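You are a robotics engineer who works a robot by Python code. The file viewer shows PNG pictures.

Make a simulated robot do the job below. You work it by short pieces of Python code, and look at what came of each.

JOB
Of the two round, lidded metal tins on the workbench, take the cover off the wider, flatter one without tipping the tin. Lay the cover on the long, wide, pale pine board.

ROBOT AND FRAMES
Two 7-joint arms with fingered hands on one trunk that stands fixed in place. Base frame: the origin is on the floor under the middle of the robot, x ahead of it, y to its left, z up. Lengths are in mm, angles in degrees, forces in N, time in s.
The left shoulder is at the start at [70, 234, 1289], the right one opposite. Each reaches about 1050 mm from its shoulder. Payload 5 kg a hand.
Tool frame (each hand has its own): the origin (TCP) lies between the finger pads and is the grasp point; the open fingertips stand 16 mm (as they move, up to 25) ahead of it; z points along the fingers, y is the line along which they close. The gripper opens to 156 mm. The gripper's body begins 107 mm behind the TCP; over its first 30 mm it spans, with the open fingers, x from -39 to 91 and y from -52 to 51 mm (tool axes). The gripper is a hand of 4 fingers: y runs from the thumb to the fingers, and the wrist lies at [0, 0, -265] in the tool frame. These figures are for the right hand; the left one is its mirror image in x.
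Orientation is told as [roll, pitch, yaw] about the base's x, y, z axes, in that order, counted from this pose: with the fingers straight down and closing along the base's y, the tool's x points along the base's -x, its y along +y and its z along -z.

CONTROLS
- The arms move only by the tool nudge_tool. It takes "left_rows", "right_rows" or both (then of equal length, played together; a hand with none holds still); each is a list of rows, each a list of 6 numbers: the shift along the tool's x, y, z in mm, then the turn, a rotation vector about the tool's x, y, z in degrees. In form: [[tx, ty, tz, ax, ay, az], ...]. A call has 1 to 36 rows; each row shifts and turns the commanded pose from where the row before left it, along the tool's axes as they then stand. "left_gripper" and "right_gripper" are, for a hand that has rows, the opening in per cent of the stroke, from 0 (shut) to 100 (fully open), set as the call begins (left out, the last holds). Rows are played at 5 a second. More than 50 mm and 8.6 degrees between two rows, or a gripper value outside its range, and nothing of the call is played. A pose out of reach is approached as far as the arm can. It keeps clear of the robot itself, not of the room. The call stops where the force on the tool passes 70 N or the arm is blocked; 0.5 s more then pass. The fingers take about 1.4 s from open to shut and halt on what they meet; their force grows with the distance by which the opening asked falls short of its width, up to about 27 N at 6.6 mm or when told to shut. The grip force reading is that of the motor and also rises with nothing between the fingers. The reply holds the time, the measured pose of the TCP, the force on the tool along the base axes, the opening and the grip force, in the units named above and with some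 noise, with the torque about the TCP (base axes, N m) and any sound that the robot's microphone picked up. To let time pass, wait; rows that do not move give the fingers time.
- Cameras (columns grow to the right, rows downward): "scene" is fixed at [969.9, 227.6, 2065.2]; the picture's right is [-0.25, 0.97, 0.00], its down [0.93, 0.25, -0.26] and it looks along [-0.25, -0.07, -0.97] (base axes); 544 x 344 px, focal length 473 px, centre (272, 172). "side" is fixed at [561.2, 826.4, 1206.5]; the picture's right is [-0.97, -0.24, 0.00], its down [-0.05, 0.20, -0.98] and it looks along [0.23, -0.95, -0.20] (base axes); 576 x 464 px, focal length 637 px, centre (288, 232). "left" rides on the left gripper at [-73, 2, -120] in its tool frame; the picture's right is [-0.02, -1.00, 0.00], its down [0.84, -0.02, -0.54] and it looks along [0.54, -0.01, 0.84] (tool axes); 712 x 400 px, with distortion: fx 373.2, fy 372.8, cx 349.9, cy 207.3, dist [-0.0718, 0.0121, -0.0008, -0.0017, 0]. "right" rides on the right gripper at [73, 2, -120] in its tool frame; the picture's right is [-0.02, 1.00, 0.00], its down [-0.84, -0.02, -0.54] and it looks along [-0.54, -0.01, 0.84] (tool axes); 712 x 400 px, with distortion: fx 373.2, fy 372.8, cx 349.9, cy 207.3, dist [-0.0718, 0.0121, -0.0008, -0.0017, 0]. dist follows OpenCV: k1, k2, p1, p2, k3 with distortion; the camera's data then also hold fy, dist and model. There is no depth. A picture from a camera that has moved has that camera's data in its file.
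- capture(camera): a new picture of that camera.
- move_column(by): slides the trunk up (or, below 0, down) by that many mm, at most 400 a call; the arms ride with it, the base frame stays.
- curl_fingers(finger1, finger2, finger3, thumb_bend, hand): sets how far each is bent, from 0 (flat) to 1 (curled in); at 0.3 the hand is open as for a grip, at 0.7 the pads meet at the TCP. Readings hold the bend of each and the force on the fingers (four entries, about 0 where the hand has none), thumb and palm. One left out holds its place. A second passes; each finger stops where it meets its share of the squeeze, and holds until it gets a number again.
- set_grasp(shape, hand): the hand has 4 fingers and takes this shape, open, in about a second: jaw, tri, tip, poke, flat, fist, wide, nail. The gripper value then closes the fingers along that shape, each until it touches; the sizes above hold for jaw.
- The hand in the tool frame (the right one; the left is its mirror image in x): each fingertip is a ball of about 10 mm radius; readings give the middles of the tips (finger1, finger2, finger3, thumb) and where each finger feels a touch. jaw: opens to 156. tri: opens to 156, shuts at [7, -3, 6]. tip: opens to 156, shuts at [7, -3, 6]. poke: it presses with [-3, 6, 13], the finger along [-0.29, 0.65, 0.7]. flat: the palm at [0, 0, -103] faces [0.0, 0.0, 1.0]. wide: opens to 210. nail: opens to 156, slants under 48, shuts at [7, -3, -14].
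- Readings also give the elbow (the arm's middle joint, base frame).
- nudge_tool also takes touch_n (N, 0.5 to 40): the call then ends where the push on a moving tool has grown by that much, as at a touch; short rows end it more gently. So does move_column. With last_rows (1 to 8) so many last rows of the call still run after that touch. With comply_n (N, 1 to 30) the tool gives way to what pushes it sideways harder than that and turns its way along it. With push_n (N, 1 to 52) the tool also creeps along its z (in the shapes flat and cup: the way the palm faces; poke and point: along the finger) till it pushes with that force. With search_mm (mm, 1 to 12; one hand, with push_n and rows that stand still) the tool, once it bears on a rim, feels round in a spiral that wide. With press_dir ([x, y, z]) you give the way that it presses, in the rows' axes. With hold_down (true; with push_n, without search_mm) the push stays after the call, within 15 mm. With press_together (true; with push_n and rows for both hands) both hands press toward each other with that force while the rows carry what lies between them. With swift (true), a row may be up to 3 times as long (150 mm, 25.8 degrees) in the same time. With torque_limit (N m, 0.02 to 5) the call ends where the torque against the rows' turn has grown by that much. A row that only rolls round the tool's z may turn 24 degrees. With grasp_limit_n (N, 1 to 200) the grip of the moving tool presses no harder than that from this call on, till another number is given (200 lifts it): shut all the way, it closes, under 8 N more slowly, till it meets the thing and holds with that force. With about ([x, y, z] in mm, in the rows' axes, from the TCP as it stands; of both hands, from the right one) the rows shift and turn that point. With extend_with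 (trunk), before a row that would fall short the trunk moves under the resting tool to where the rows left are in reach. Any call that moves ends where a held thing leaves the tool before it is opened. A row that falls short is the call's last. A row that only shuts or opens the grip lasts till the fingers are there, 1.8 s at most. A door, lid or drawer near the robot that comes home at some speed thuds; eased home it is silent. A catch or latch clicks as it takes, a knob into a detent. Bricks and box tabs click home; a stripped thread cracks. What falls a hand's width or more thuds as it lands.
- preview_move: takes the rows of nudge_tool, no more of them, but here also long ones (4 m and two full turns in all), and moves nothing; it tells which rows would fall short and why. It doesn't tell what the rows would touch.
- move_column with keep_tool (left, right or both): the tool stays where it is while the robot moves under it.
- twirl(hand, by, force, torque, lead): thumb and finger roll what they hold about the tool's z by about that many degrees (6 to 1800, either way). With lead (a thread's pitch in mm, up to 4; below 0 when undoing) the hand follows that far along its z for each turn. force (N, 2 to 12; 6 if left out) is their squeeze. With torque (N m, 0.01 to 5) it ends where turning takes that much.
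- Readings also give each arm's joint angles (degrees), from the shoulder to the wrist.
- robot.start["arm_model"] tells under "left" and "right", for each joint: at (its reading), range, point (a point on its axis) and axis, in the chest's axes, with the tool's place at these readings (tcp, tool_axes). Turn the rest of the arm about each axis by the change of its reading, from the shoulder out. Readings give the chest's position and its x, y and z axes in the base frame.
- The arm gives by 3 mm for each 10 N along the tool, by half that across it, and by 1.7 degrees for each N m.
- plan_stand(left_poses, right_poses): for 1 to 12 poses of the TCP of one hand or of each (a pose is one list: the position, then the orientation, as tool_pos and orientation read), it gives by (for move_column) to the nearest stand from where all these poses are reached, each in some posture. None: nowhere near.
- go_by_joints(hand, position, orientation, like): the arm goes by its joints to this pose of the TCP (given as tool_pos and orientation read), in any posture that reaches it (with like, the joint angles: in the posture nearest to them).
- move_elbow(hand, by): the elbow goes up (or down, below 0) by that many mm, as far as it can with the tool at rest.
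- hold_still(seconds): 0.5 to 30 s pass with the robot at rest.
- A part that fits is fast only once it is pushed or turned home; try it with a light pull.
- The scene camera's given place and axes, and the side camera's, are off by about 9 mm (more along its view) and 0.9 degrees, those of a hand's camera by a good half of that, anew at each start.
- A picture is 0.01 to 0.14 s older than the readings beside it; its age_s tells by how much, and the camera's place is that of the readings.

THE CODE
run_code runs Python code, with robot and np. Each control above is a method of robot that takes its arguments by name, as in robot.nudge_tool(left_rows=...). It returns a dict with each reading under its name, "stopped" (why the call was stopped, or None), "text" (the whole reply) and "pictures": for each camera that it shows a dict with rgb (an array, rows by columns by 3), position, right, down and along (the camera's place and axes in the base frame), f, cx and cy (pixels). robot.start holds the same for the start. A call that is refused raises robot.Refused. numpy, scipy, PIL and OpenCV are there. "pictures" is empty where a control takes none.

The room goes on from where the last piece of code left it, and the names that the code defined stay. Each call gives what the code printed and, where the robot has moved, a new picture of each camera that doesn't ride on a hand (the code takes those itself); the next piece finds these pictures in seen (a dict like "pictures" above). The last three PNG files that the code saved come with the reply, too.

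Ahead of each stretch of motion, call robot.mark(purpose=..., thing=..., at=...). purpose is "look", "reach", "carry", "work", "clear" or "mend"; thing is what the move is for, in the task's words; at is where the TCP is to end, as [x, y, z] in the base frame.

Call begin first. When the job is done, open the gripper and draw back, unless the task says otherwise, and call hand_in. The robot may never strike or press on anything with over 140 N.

Request:
begin()

```text
The code runs in /workdir/runs/start0.
time_s: 0.0
left_tool_pos: [649.5, 354.3, 1116.5]
left_orientation: [0.1, 0.0, 0.1]
left_wrist_force: [0.3, 0.1, 0.5]
left_moment: [-0.01, 0.01, 0.01]
left_grip_width: 155.6
left_grasp_force: 0.0
left_shape: jaw
left_bend: [0.3, 0.3, 0.3, 0.3]
left_finger forces: [0.0, 0.0, 0.0, 0.0, 0.0, 0.0]
left_fingertips: [[-22.2, 88.0, 5.3], [21.7, 88.6, 6.0], [22.0, -87.7, 6.0], [-21.7, -88.3, 5.7]]
left_joint angles: [72.5, 56.7, -52.8, 80.4, -104.0, 110.1, -71.9]
left_elbow: [280.2, 513.3, 1243.9]
right_tool_pos: [610.7, -82.6, 1140.0]
right_orientation: [0.0, -0.1, 0.1]
right_wrist_force: [-0.3, 0.0, -0.3]
right_moment: [0.02, -0.02, 0.01]
right_grip_width: 155.9
right_grasp_force: 0.0
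right_shape: jaw
right_bend: [0.3, 0.3, 0.3, 0.3]
right_finger forces: [0.0, 0.1, 0.0, 0.0, 0.0, 0.0]
right_fingertips: [[22.2, 86.8, 5.7], [-21.5, 86.4, 5.3], [-22.4, -87.0, 5.7], [22.1, -86.8, 6.5]]
right_joint angles: [75.4, 33.2, -58.9, 105.9, 83.8, -115.2, -22.0]
right_elbow: [375.5, -401.0, 1226.7]
trunk travel left (down, up): [-675.0, 265.0]
chest position: [0.5, 1.0, 1288.8]
chest axes: [[1.0, 0.0004, -0.0002], [-0.0004, 1.0, -0.0001], [0.0002, 0.0001, 1.0]]
at 0 s; pictures: scene, side
```

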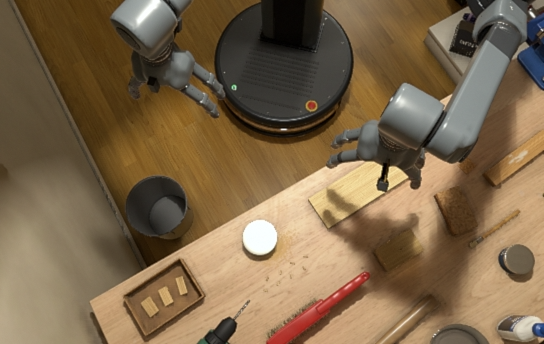

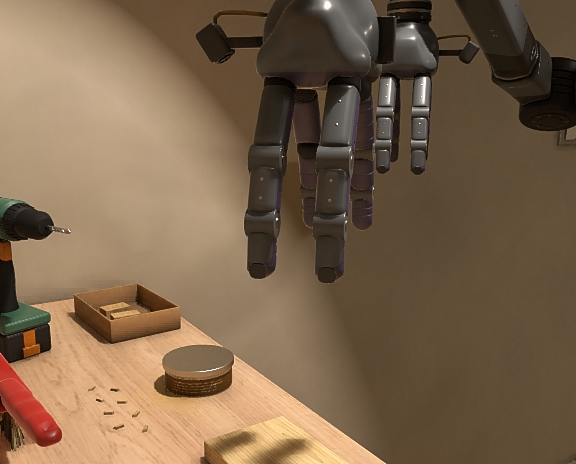

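```python
from PIL import Image
import cv2
print(robot.start.keys())
P={}
for c in ['scene','side','left','right']:
    r=robot.capture(camera=c)
    p=r['pictures'][c]; P[c]=p
    print(c,{k:v for k,v in p.items() if k!='rgb'})
def sv(p,name,s=2,box=None):
    im=Image.fromarray(np.asarray(p['rgb']).astype(np.uint8))
    if box: im=im.crop(box)
    im=im.resize((int(im.width*s),int(im.height*s)),Image.BICUBIC); im.save(name)
sv(P['scene'],'scene.png',3); sv(P['left'],'left.png',2); sv(P['right'],'right.png',2)
print(robot.start['arm_model'])
```

```text
dict_keys(['stopped', 'text', 'time_s', 'left_tool_pos', 'left_orientation', 'left_wrist_force', 'left_moment', 'left_grip_width', 'left_grasp_force', 'left_shape', 'left_bend', 'left_finger forces', 'left_fingertips', 'left_joint angles', 'left_elbow', 'right_tool_pos', 'right_orientation', 'right_wrist_force', 'right_moment', 'right_grip_width', 'right_grasp_force', 'right_shape', 'right_bend', 'right_finger forces', 'right_fingertips', 'right_joint angles', 'right_elbow', 'trunk travel left (down, up)', 'chest position', 'chest axes', 'pictures', 'arm_model'])
scene {'position': array([ 969.9,  227.6, 2065.2]), 'right': array([-0.2539,  0.9672,  0.    ]), 'down': array([ 0.9343,  0.2453, -0.2586]), 'along': array([-0.2502, -0.0657, -0.966 ]), 'f': 472.6, 'cx': 272.0, 'cy': 172.0, 'age_s': 0.044}
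side {'position': array([ 561.2,  826.4, 1206.5]), 'right': array([-0.9717, -0.2364,  0.    ]), 'down': array([-0.0476,  0.1956, -0.9795]), 'along': array([ 0.2315, -0.9518, -0.2013]), 'f': 637.4, 'cx': 288.0, 'cy': 232.0, 'age_s': 0.061}
left {'position': array([ 723.4,  356.9, 1236.3]), 'right': array([ 0.025 , -0.9997, -0.0012]), 'down': array([-0.8385, -0.0216,  0.5447]), 'along': array([-0.5445, -0.0126, -0.8387]), 'f': 373.2, 'cx': 349.9, 'cy': 207.3, 'fy': 372.8, 'dist': array([-0.0718,  0.0121, -0.0008, -0.0017,  0.    ]), 'model': 'radial', 'age_s': 0.034}
right {'position': array([ 539.6,  -83.5, 1259.6]), 'right': array([ 2.300e-02,  9.997e-01, -6.000e-04]), 'down': array([ 0.838 , -0.0188,  0.5454]), 'along': array([ 0.5453, -0.0131, -0.8382]), 'f': 373.2, 'cx': 349.9, 'cy': 207.3, 'fy': 372.8, 'dist': array([-0.0718,  0.0121, -0.0008, -0.0017,  0.    ]), 'model': 'radial', 'age_s': 0.049}
{'left': {'at': [72.47, 56.66, -52.76, 80.39, -103.98, 110.08, -71.88], 'range': [[-66.0, 170.0], [-23.0, 147.0], [-147.0, 147.0], [2.0, 144.0], [-164.0, 164.0], [-115.0, 115.0], [-172.0, 172.0]], 'point': [[69.8, 156.9, 0.1], [69.8, 233.5, 0.1], [125.0, 321.5, -17.3], [280.7, 512.7, -45.6], [413.9, 502.6, -6.5], [649.3, 354.2, 92.2], [649.4, 354.2, 37.2]], 'axis': [[0.0, -1.0, -0.0001], [0.301, -0.0001, 0.9536], [-0.5241, -0.8354, 0.1654], [0.2424, -0.3325, -0.9114], [-0.8924, 0.292, -0.3439], [0.3107, 0.9505, 0.001], [-0.0008, -0.0008, 1.0]], 'slides': [False, False, False, False, False, False, False], 'tcp': [649.5, 354.4, -172.4], 'tool_axes': [[-1.0, -0.0004, -0.0008], [-0.0004, 1.0, 0.0008], [0.0008, 0.0008, -1.0]]}, 'right': {'at': [75.43, 33.16, -58.9, 105.89, 83.78, -115.17, -22.04], 'range': [[-66.0, 170.0], [-23.0, 147.0], [-147.0, 147.0], [2.0, 144.0], [-164.0,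 164.0], [-115.0, 115.0], [-172.0, 172.0]], 'point': [[69.8, -157.1, 0.1], [69.8, -233.7, 0.1], [155.2, -291.4, -22.1], [373.6, -402.4, -61.3], [450.3, -299.7, -7.0], [610.6, -84.0, 115.2], [610.6, -84.0, 60.2]], 'axis': [[0.0, -1.0, -0.0001], [-0.2514, 0.0001, -0.9679], [0.8103, -0.5469, -0.2105], [-0.0582, -0.4325, 0.8997], [0.339, 0.8392, 0.4253], [0.9272, -0.3747, 0.0003], [0.0003, 0.0, -1.0]], 'slides': [False, False, False, False, False, False, False], 'tcp': [610.7, -84.0, -149.4], 'tool_axes': [[-1.0, -0.0007, -0.0003], [-0.0007, 1.0, 0.0], [0.0003, 0.0, -1.0]]}}
at 0 s; pictures: scene.png, left.png, right.png
```

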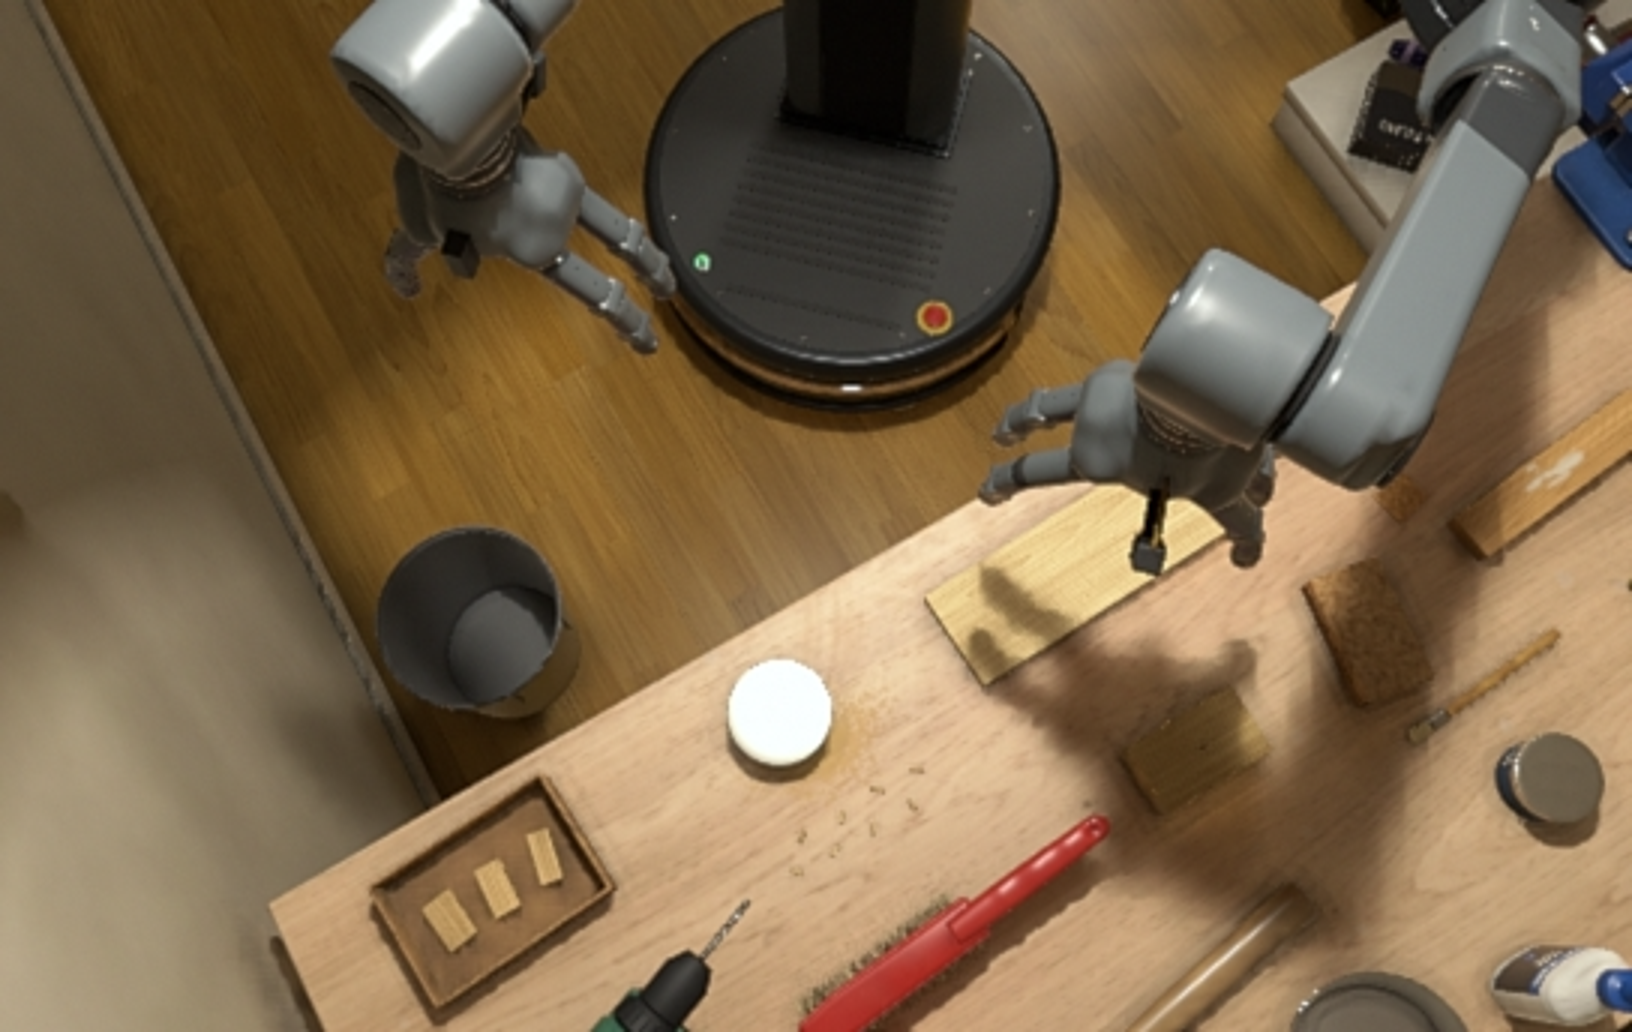

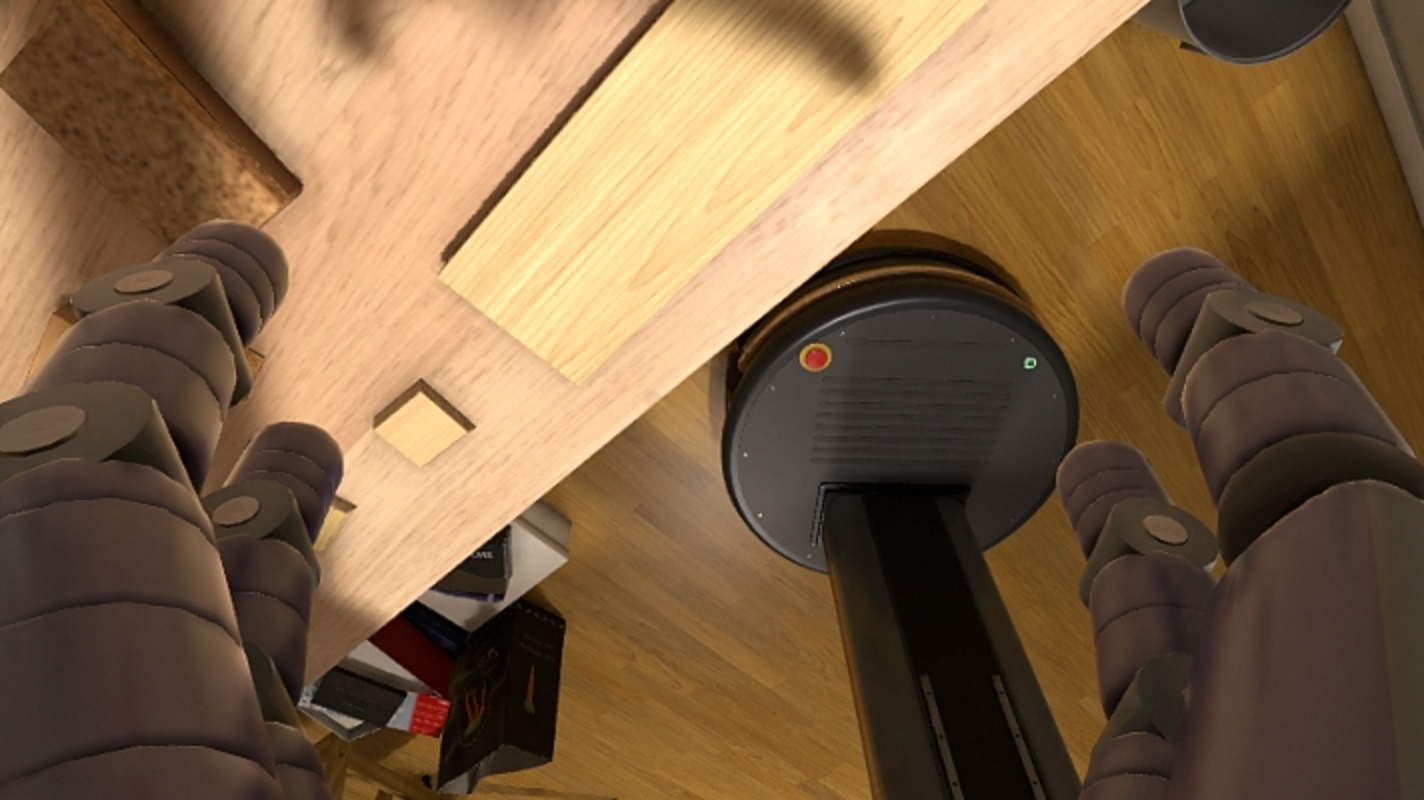

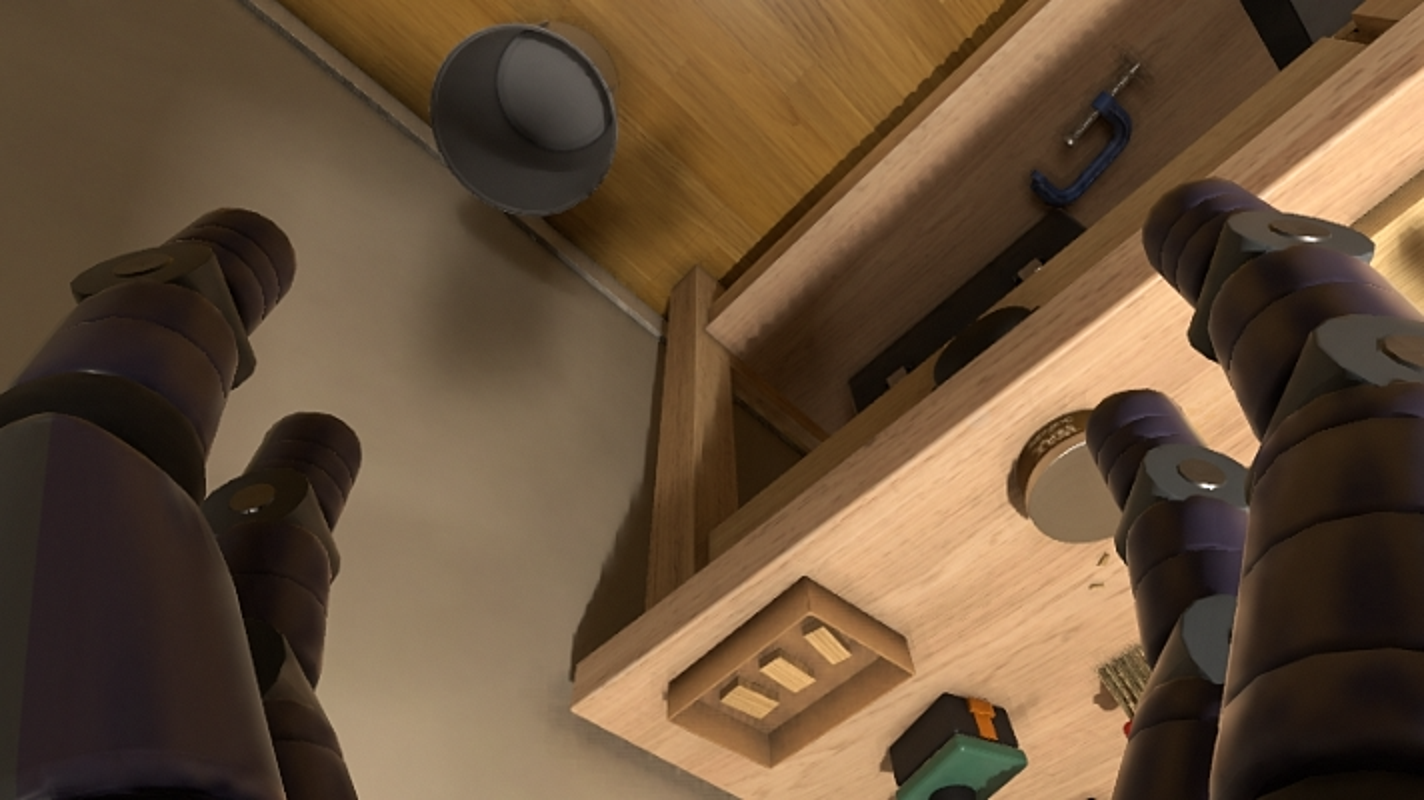

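```python
sv(P['side'],'side.png',7,(130,320,280,420))
sv(P['scene'],'scene.png',10,(225,205,295,275))
sv(P['scene'],'scene2.png',6,(410,200,544,344))
```

```text
at 0 s; pictures: side.png, scene.png, scene2.png
```

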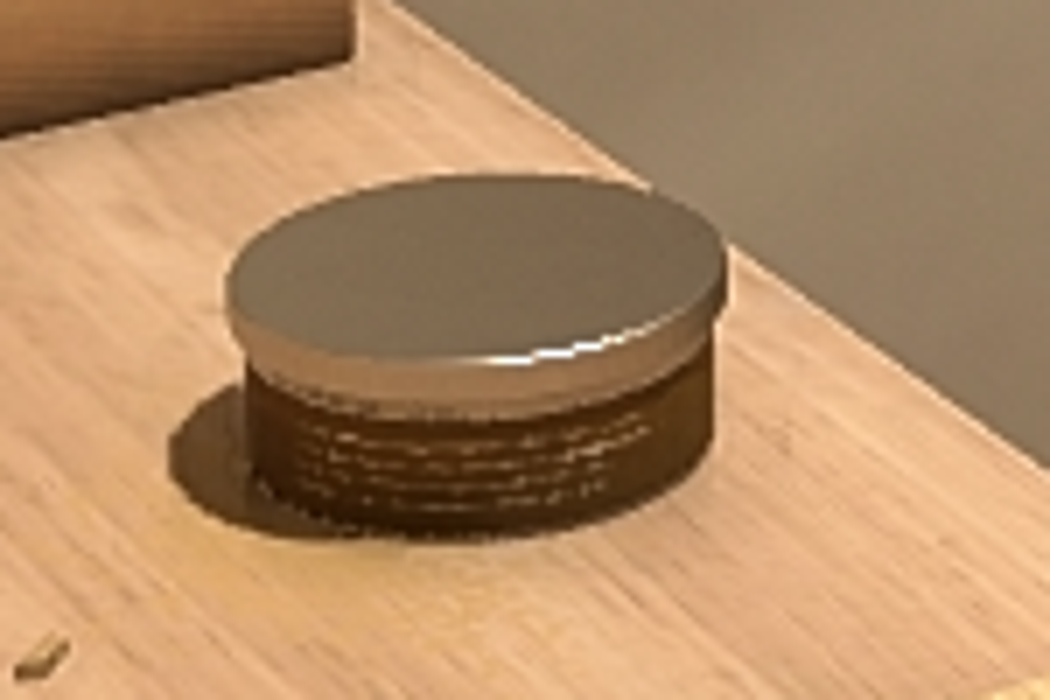

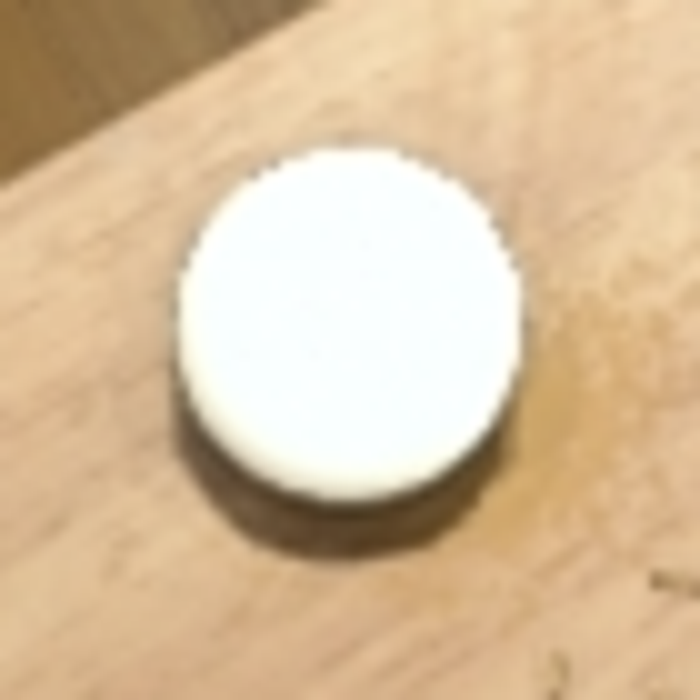

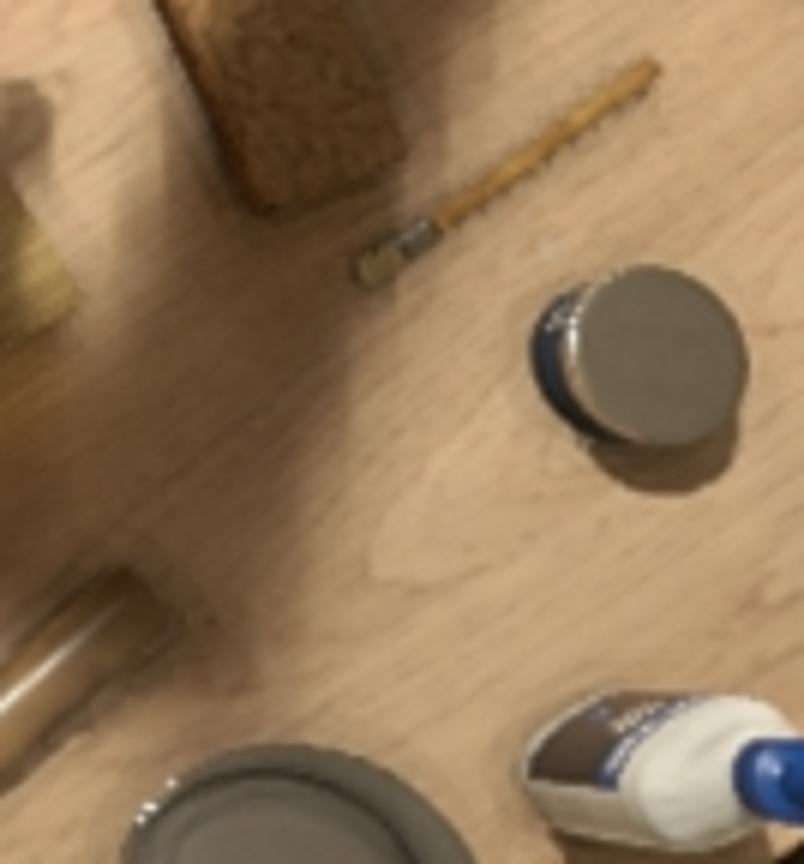

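```python
def ray(p,u,v):
    if 'dist' in p:
        K=np.array([[p['f'],0,p['cx']],[0,p['fy'],p['cy']],[0,0,1]])
        x,y=cv2.undistortPoints(np.array([[[u,v]]],float),K,np.array(p['dist']))[0,0]
    else: x,y=(u-p['cx'])/p['f'],(v-p['cy'])/p['f']
    d=x*np.array(p['right'])+y*np.array(p['down'])+np.array(p['along'])
    return np.array(p['position'],float),d/np.linalg.norm(d)
def proj(p,X):
    X=np.atleast_2d(X)-p['position']
    c=np.stack([X@p['right'],X@p['down'],X@p['along']],1)
    if 'dist' in p:
        K=np.array([[p['f'],0,p['cx']],[0,p['fy'],p['cy']],[0,0,1]])
        return cv2.projectPoints(c,np.zeros(3),np.zeros(3),K,np.array(p['dist']))[0][:,0]
    return c[:,:2]/c[:,2:]*p['f']+[p['cx'],p['cy']]
def tri(*rs):
    A=np.zeros((3,3));b=np.zeros(3)
    for o,d in rs:
        M=np.eye(3)-np.outer(d,d);A+=M;b+=M@o
    X=np.linalg.solve(A,b)
    return X,[round(np.linalg.norm(np.cross(X-o,d)),1) for o,d in rs]
def onz(p,u,v,z):
    o,d=ray(p,u,v);return o+d*(z-o[2])/d[2]
np.set_printoptions(precision=1,suppress=True)
print('lid',tri(ray(P['scene'],225+35.1,205+32.4),ray(P['side'],130+477/7,320+267/7)))
print('lid3',tri(ray(P['scene'],225+35.1,205+32.4),ray(P['side'],130+477/7,320+267/7),ray(P['right'],1085/2,492/2)))
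sv(P['side'],'side.png',2.5)
sv(P['right'],'right.png',7,(480,180,620,300))
sv(P['scene'],'scene.png',6,(290,140,440,250))
```

```text
lid (array([835.2, 161.7, 907.1]), [np.float64(2.5), np.float64(2.5)])
lid3 (array([836.4, 156.7, 902.5]), [np.float64(5.8), np.float64(3.2), np.float64(4.7)])
at 0 s; pictures: side.png, right.png, scene.png
```

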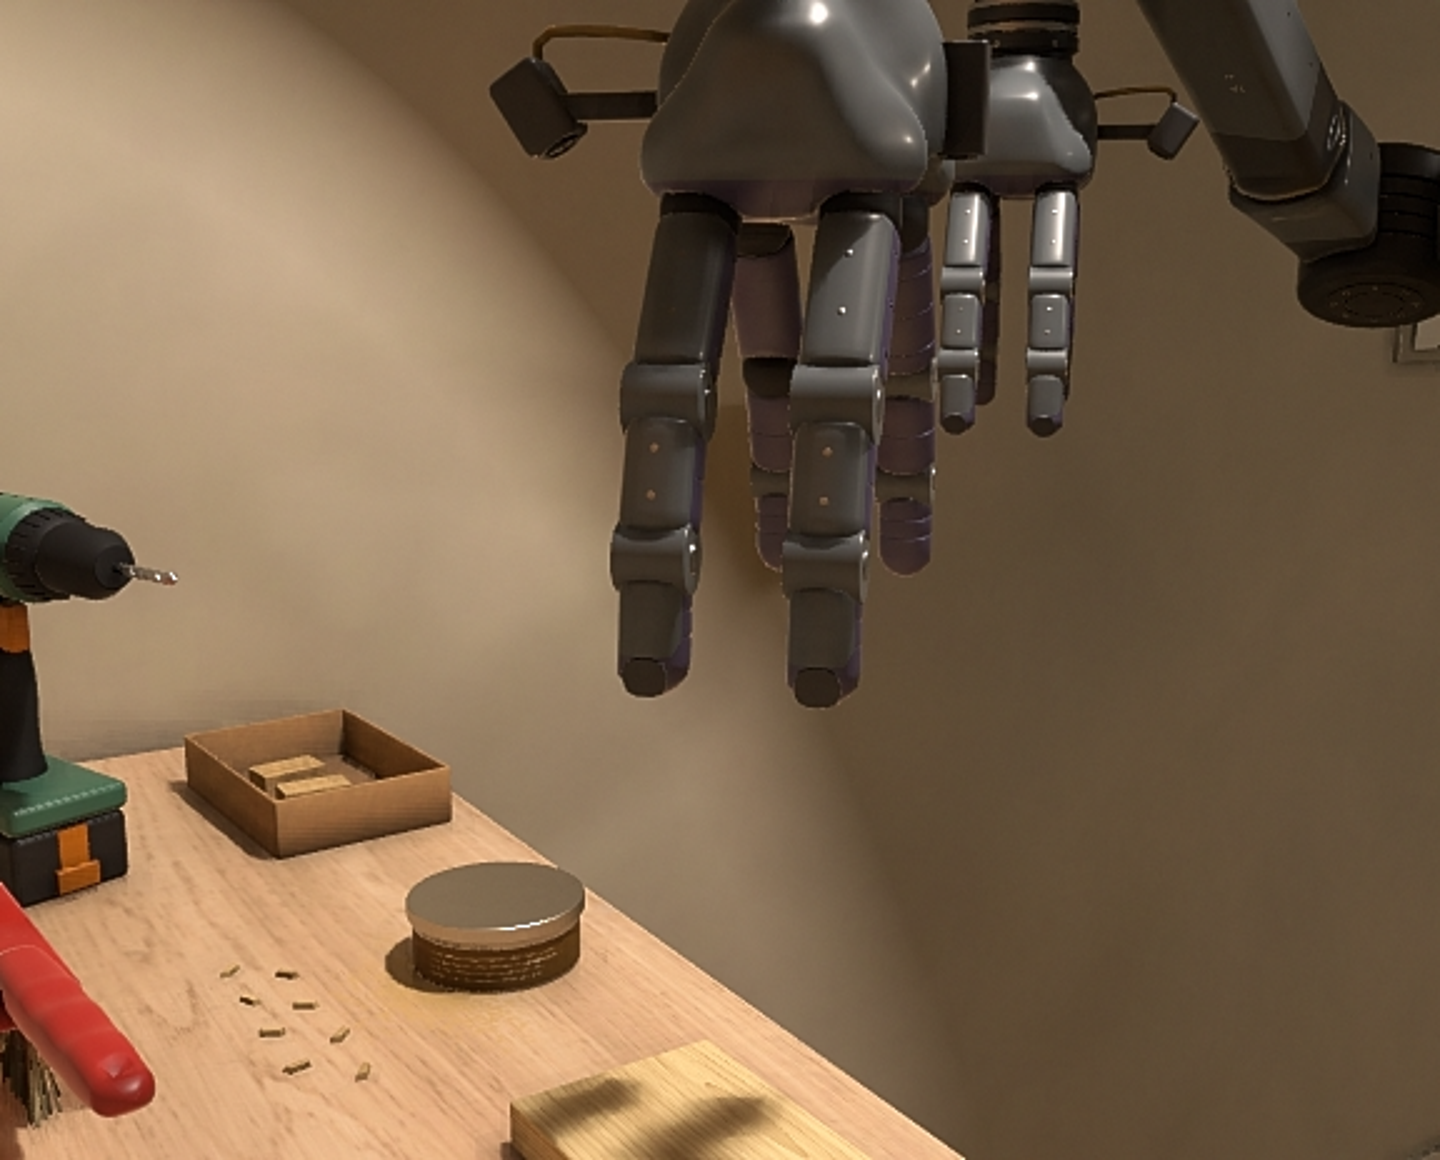

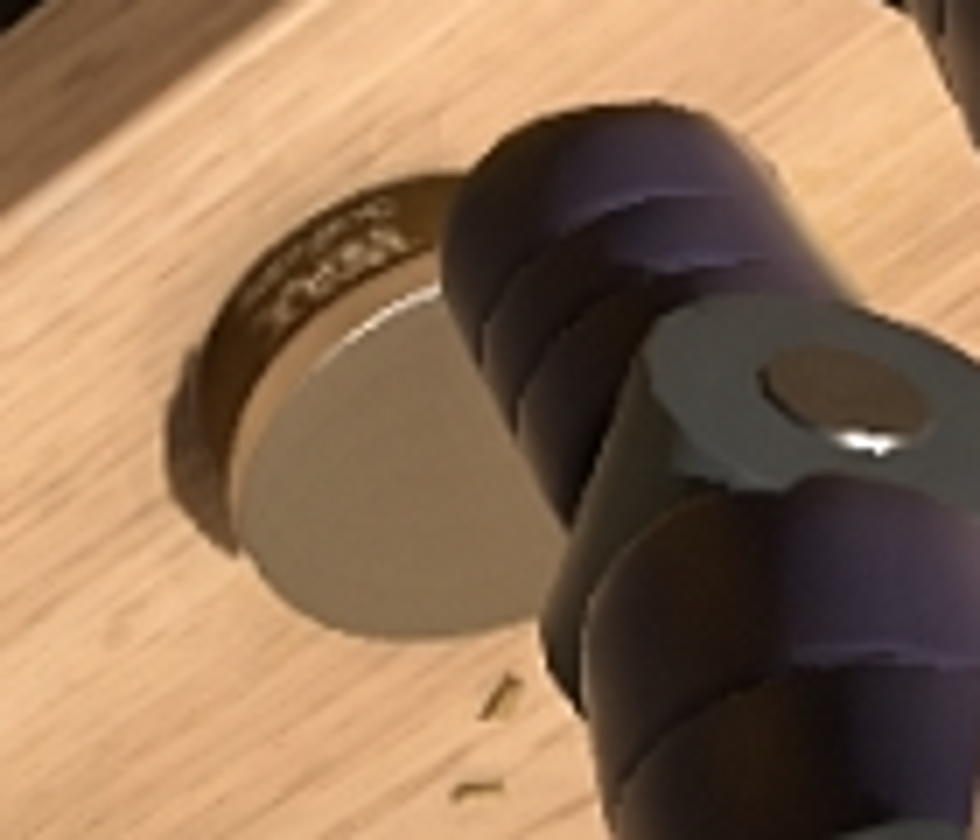

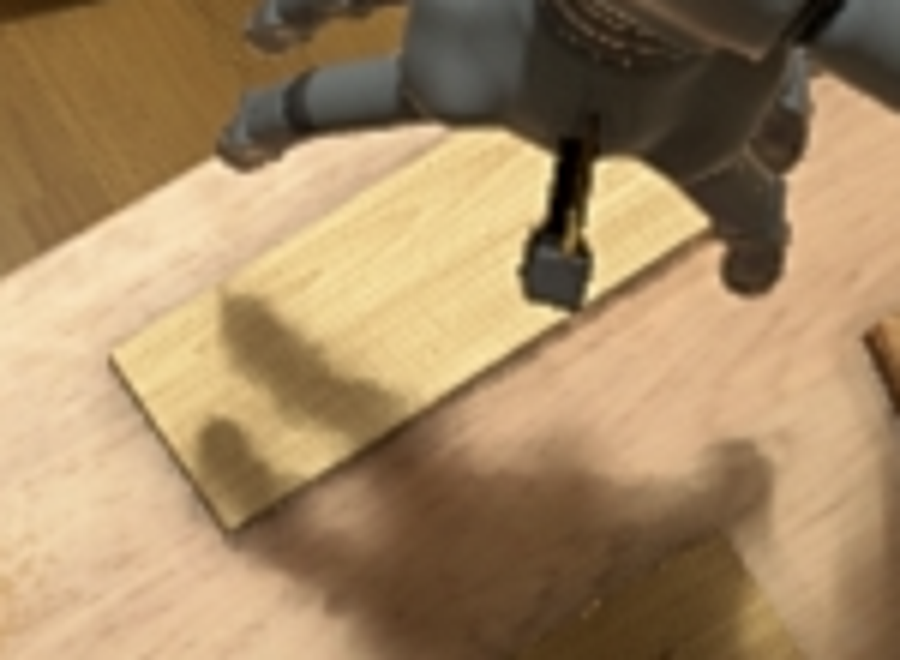

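```python
S,D,L,R=P['scene'],P['side'],P['left'],P['right']
print('board c1',tri(ray(S,290+112/6,140+358/6),ray(D,705/2.5,1041/2.5)))
print('board c2',tri(ray(S,290+232/6,140+528/6),ray(D,511/2.5,1103/2.5)))
print('board c3',tri(ray(S,290+715/6,140+228/6),ray(L,440/2,277/2)))
for z in (885,890,895):
    print(z,[onz(S,290+112/6,140+358/6,z),onz(S,290+232/6,140+528/6,z),onz(L,220,138.5,z),onz(L,289,192,z),onz(L,680/2,0,z),onz(L,990/2,0,z)])
print('bench corner',tri(ray(S,270/3,905/3),ray(R,572/2,710/2)))
print('box corner',tri(ray(S,543/3,776/3),ray(D,450/2.5,767/2.5),ray(R,805/2,578/2)))
print('box corner2',tri(ray(S,614/3,886/3),ray(D,275/2.5,800/2.5),ray(R,914/2,672/2)))
for z in (860,875,900,930): print('tin2',z,onz(S,410+660/6,200+355/6,z),np.linalg.norm(onz(S,410+660/6,200+266/6,z)-onz(S,410+660/6,200+446/6,z)))
for pit in (0,-5,-10,-15,-20):
    try:
        r=robot.plan_stand(left_poses=[[836,158,910,0,pit,0],[836,158,960,0,pit,0],[700,390,900,0,pit,0]]); print(pit,r['text'])
    except Exception as e: print(pit,e)
```

```text
board c1 (array([709.9, 254.7, 894.9]), [np.float64(3.4), np.float64(3.4)])
board c2 (array([767.7, 319.4, 895.9]), [np.float64(3.1), np.float64(3.1)])
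board c3 (array([584.9, 487.1, 891.5]), [np.float64(8.4), np.float64(8.4)])
885 [array([711. , 256.1, 885. ]), array([768.7, 321.5, 885. ]), array([574.9, 484.9, 885. ]), array([513.6, 418.8, 885. ]), array([702.2, 364.9, 885. ]), array([707.3, 234. , 885. ])]
890 [array([712.1, 256. , 890. ]), array([769.5, 321.2, 890. ]), array([577. , 483.1, 890. ]), array([516.6, 417.9, 890. ]), array([702.5, 364.8, 890. ]), array([707.6, 235.8, 890. ])]
895 [array([713.2, 255.9, 895. ]), array([770.4, 320.8, 895. ]), array([579.2, 481.3, 895. ]), array([519.6, 417. , 895. ]), array([702.8, 364.7, 895. ]), array([707.8, 237.5, 895. ])]
bench corner (array([1089.8, -202.5,  870.7]), [np.float64(2.7), np.float64(2.7)])
box corner (array([929.6, -16.3, 895.4]), [np.float64(7.5), np.float64(11.1), np.float64(12.9)])
box corner2 (array([1001.9,   67.5,  907.1]), [np.float64(4.0), np.float64(2.4), np.float64(2.5)])
tin2 860 [718.9 806.7 860. ] 75.12571134160234
tin2 875 [722.  799.5 875. ] 74.19069170160547
tin2 900 [727.2 787.5 900. ] 72.63232563494425
tin2 930 [733.5 773.1 930. ] 70.76228635495075
0 by: None
-5 by: -100.0
-10 by: -100.0
-15 by: -100.0
-20 by: -100.0
at 0 s; pictures: scene, side
```

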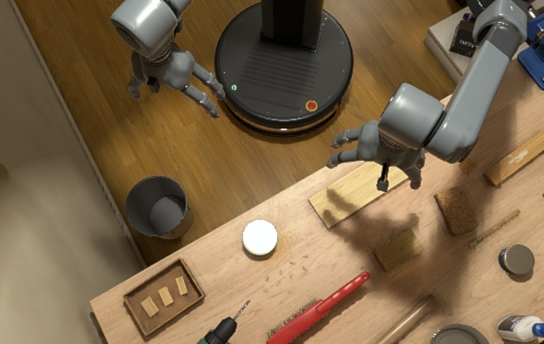

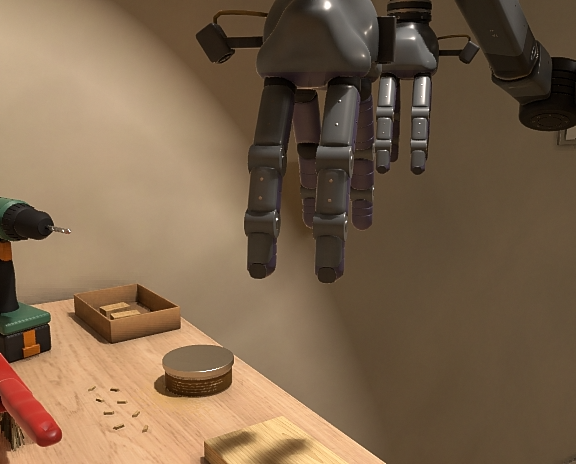

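```python
print('bit tip',tri(ray(S,748/3,902/3),ray(D,178/2.5,578/2.5)))
print('chuck',tri(ray(S,700/3,958/3),ray(D,122/2.5,568/2.5)))
print('brush end',tri(ray(S,1098/3,828/3),ray(D,125/2.5,1085/2.5)))
from scipy.spatial.transform import Rotation as Rot
R0=np.diag([-1.,1,-1])
def Rm(o): return Rot.from_euler('xyz',o,degrees=True).as_matrix()@R0
def tips(r,h):
    return np.array(r[h+'_tool_pos'])+np.array(r[h+'_fingertips'])@Rm(r[h+'_orientation']).T
def overlay(p,pts,name,s=2,box=None,circ=None,rad=None):
    im=np.asarray(p['rgb']).astype(np.uint8)
    if box is None: box=(0,0,im.shape[1],im.shape[0])
    im=np.array(Image.fromarray(im).crop(box).resize((int((box[2]-box[0])*s),int((box[3]-box[1])*s)),Image.BICUBIC))
    pts=np.atleast_2d(pts)
    for X,q in zip(pts,proj(p,pts)):
        c=(int(round((q[0]-box[0])*s)),int(round((q[1]-box[1])*s)))
        cv2.circle(im,c,1,(0,255,0),-1)
        if rad: cv2.circle(im,c,int(rad*p['f']/((X-p['position'])@p['along'])*s),(0,255,255),1)
    Image.fromarray(im).save(name)
T=np.vstack([tips(robot.start,'left'),tips(robot.start,'right')]);print(T)
overlay(D,T,'side.png',5,(220,120,450,300),rad=10)
overlay(S,T,'scene.png',4,(110,50,440,210),rad=10)
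overlay(L,T[:4],'left.png',2,rad=10)
```

```text
bit tip (array([ 982.2,  181.3, 1057.8]), [np.float64(4.2), np.float64(4.2)])
chuck (array([1026.2,  159.5, 1056.4]), [np.float64(4.0), np.float64(4.0)])
brush end (array([861. , 421.8, 946.1]), [np.float64(6.0), np.float64(6.0)])
[[ 671.5  442.3 1111.4]
 [ 627.6  442.9 1110.7]
 [ 627.7  266.6 1110.3]
 [ 671.4  266.  1110.6]
 [ 588.4    4.2 1134.3]
 [ 632.1    3.8 1134.7]
 [ 633.3 -169.6 1134.3]
 [ 588.8 -169.4 1133.5]]
at 0 s; pictures: side.png, scene.png, left.png
```

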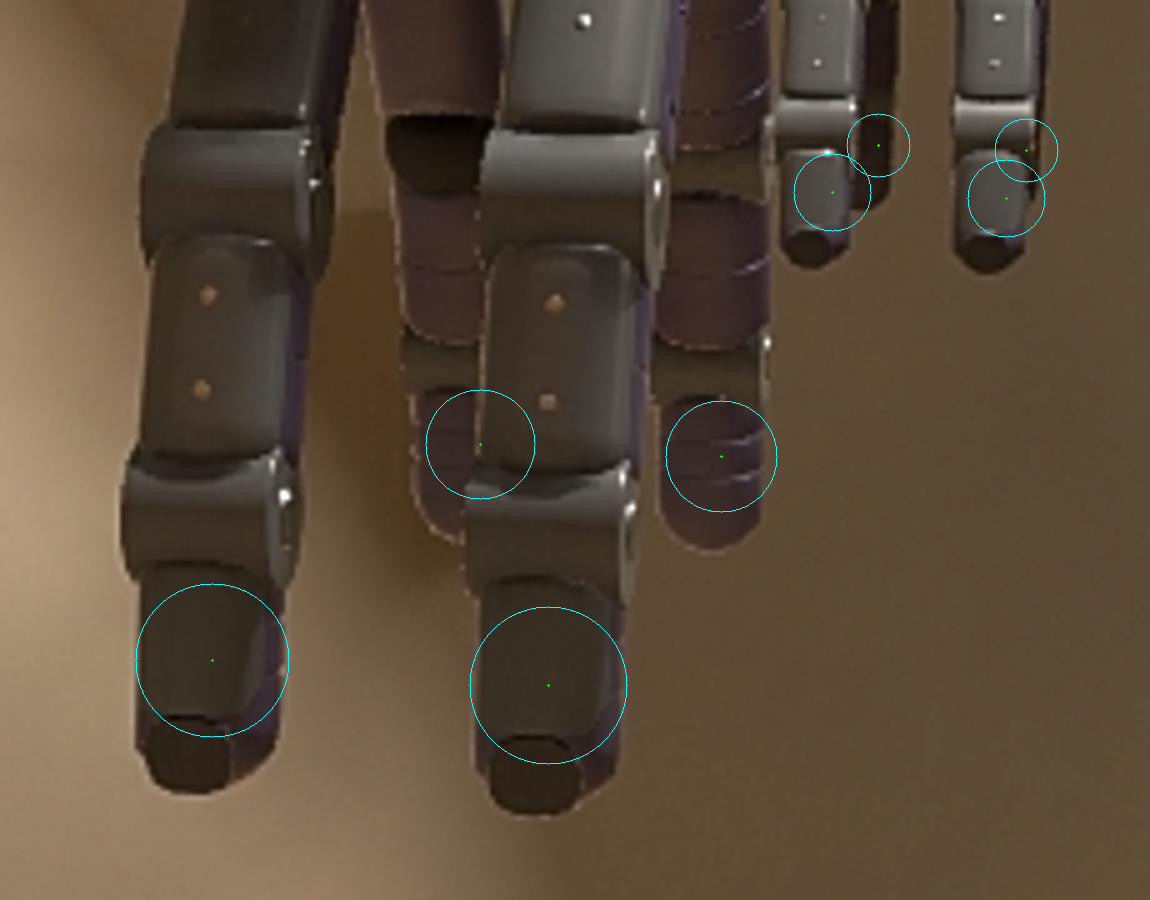

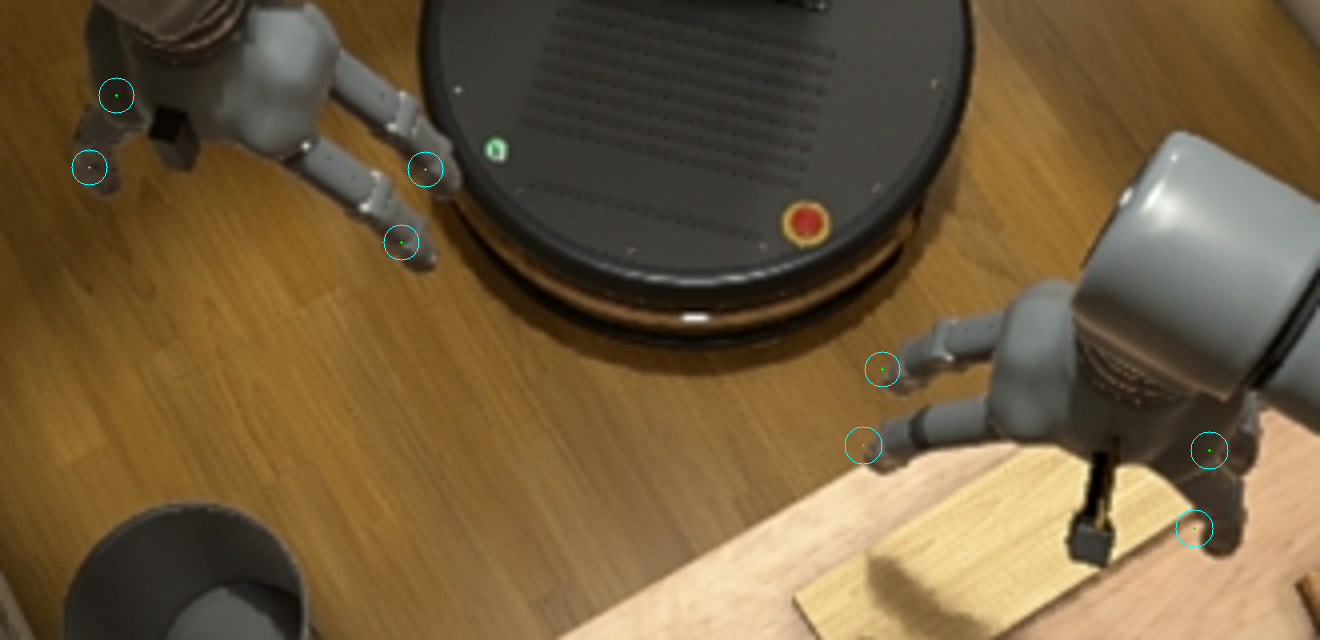

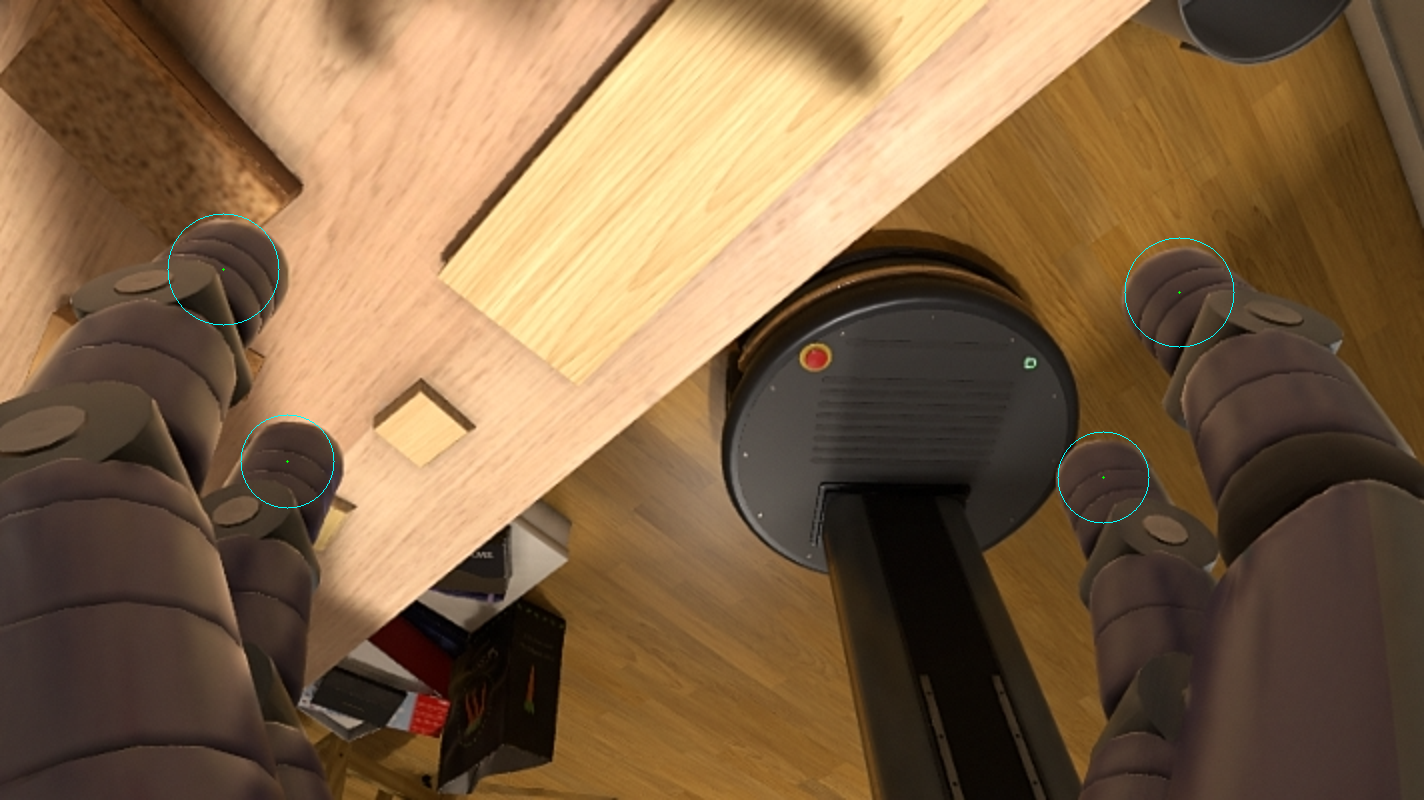

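```python
from scipy.optimize import least_squares
def adj(p,x,hand=None):
    # x: shift (camera axes) and rotation vector in degrees (camera axes)
    C=np.stack([p['right'],p['down'],p['along']],1)
    q=dict(p); q['position']=np.array(p['position'])+C@x[:3]
    C2=C@Rot.from_rotvec(np.radians(x[3:])).as_matrix()
    q['right'],q['down'],q['along']=C2.T
    return q
def c5(u,v): return (220+u/5,120+v/5)
def c4(u,v): return (110+u/4,50+v/4)
known=[('side',D,T[0],c5(207,717),1.5),('side',D,T[1],c5(546,737),1.5),('side',D,T[2],c5(710,494),1),('side',D,T[4],c5(988,234),1),('side',D,T[5],c5(812,230),1),
('scene',S,T[4],c4(445,180),1),('scene',S,T[5],c4(421,253),1),('scene',S,T[6],c4(103,179),1),('scene',S,T[2],c4(901,377),1),('scene',S,T[3],c4(883,455),1),('scene',S,T[0],c4(1221,537),1),
('left',L,T[0],(233/2,275/2),2),('left',L,T[1],(296/2,467/2),2),('left',L,T[2],(1103/2,486/2),2),('left',L,T[3],(1177/2,303/2),2),
('right',R,T[4],(1199/2,234/2),2.5),('right',R,T[5],(1133/2,435/2),2.5),('right',R,T[6],(315/2,458/2),2.5),('right',R,T[7],(241/2,263/2),2.5)]
ties={'lid':[('scene',S,(260.1,237.4)),('side',D,(130+477/7,320+267/7))],
'b1':[('scene',S,(290+112/6,140+358/6)),('side',D,(705/2.5,1041/2.5))],
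'b2':[('scene',S,(290+232/6,140+528/6)),('side',D,(511/2.5,1103/2.5))],
'corner':[('scene',S,(90,905/3)),('right',R,(286,355))],
'box2':[('scene',S,(614/3,886/3)),('side',D,(110,320)),('right',R,(457,336))],
'box3':[('scene',S,(371/3,890/3)),('side',D,(342/2.5,711/2.5)),('right',R,(669/2,720/2))],
'box4':[('scene',S,(436/3,1008/3)),('side',D,(185/2.5,736/2.5)),('right',R,(771/2,767/2))],
'bit':[('scene',S,(748/3,902/3)),('side',D,(178/2.5,578/2.5))],
'estop':[('scene',S,(934/3,317/3)),('left',L,(816/2,357/2))],
'led':[('scene',S,(702/3,262/3)),('left',L,(1030/2,363/2))],
'cork':[('scene',S,(1305/3,585/3)),('left',L,(0,78/2))][:0],
}
ties={k:v for k,v in ties.items() if v}
cams=['scene','side','left','right']
sig={'scene':[5,5,9,.55,.55,.55],'side':[5,5,9,.55,.55,.55],'left':[3,3,4,.35,.35,.35],'right':[3,3,4,.35,.35,.35]}
def BA(known,ties,extra=None,x0e=[]):
    names=list(ties)
    X0=np.concatenate([tri(*[ray(p,*uv) for c,p,uv in ties[n]])[0] for n in names])
    def f(x):
        cx={c:x[6*i:6*i+6] for i,c in enumerate(cams)}
        res=[cx[c]/sig[c] for c in cams]
        for c,p,X,uv,s in known: res.append((proj(adj(p,cx[c]),X)[0]+0.0-uv)/s)
        for j,n in enumerate(names):
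            for c,p,uv in ties[n]: res.append((proj(adj(p,cx[c]),x[24+3*j:27+3*j])[0]-uv)/0.8)
        if extra: res.append(extra(cx,x[24+3*len(names):]))
        return np.concatenate(res)
    s=least_squares(f,np.concatenate([np.zeros(24),X0,x0e]),loss='soft_l1')
    sd=np.sqrt(np.diag(np.linalg.inv(s.jac.T@s.jac)))
    cx={c:s.x[6*i:6*i+6] for i,c in enumerate(cams)}
    for c in cams: print(c,np.round(cx[c],2).tolist())
    for j,n in enumerate(names): print(n,s.x[24+3*j:27+3*j],sd[24+3*j:27+3*j])
    print('extra',s.x[24+3*len(names):],sd[24+3*len(names):]); print('rms',np.sqrt(np.mean(s.fun**2)),'max',np.abs(s.fun).max())
    return cx,s
CX,s=BA(known,ties)
print(s.fun[24:])
Sa,Da,La,Ra=[adj(P[c],CX[c]) for c in cams]
for z in (885,890,895,900):
    print(z,[onz(Sa,290+112/6,140+358/6,z),onz(Sa,290+232/6,140+528/6,z),onz(La,220,138.5,z),onz(La,289,192,z)])
```

```text
scene [-0.4, -3.61, 7.41, 0.13, -0.57, 0.06]
side [-2.38, -4.2, -2.98, 0.35, 0.41, 0.14]
left [-0.16, -2.11, -1.68, -0.27, -0.19, -0.13]
right [-0.95, 1.77, 0.8, -0.36, -0.18, 0.47]
lid [834.4 149.8 912.3] [1.7 2.2 2.6]
b1 [708.3 241.1 897.2] [1.6 2.3 2.3]
b2 [767.9 306.4 897.7] [1.6 2.3 2.4]
corner [1084.5 -208.3  881.4] [3.4 2.7 4.8]
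box2 [999.5  58.8 916.1] [2.3 2.  3.3]
box3 [1050.3 -123.7  914.8] [2.7 2.2 3.8]
box4 [1119.5  -44.1  915.4] [2.9 2.4 4.1]
bit [ 980.1  171.8 1065.9] [2.1 2.1 2.5]
estop [165.9 166.4 210.6] [24.6  6.3 51. ]
led [ 176.  -167.8  230. ] [15.8 11.5 32.9]
extra [] []
rms 0.4559036026950222 max 1.345047456476579
[ 0.3 -0.8 -0.4 -0.1 -0.3  0.9  0.1 -0.   0.6 -0.3 -0.6 -0.5 -0.6 -0.3
  0.7 -0.3  0.7  0.5  0.3  0.1 -0.4  0.4  0.   0.8 -0.2 -0.3 -0.1 -0.7
  0.3 -0.2  0.  -0.  -0.2 -0.1 -0.1  0.4  0.3 -0.2  0.   0.1  0.  -0.
 -0.1 -1.1 -0.3  0.1  0.1  0.4  0.1 -0.   0.2  0.1 -0.1  0.  -0.7  0.4
  0.6  0.5  0.4  0.5 -0.1  0.1 -0.2 -0.4  0.  -0.5  1.   0.  -0.1 -0.
 -0.6  0.1 -0.2 -0.6 -0.3  0.  -0.1  0.1 -0.1  0.1 -0.2  0.3 -0.1  0.3]
885 [array([707.7, 241.8, 885. ]), array([765., 307., 885.]), array([575.3, 487.1, 885. ]), array([513.7, 420.6, 885. ])]
890 [array([708.8, 241.8, 890. ]), array([765.9, 306.6, 890. ]), array([577.4, 485.2, 890. ]), array([516.7, 419.7, 890. ])]
895 [array([709.9, 241.7, 895. ]), array([766.7, 306.3, 895. ]), array([579.6, 483.4, 895. ]), array([519.7, 418.8, 895. ])]
900 [array([711. , 241.6, 900. ]), array([767.6, 305.9, 900. ]), array([581.7, 481.5, 900. ]), array([522.7, 417.9, 900. ])]
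at 0 s; pictures: none, as the robot has not moved
```

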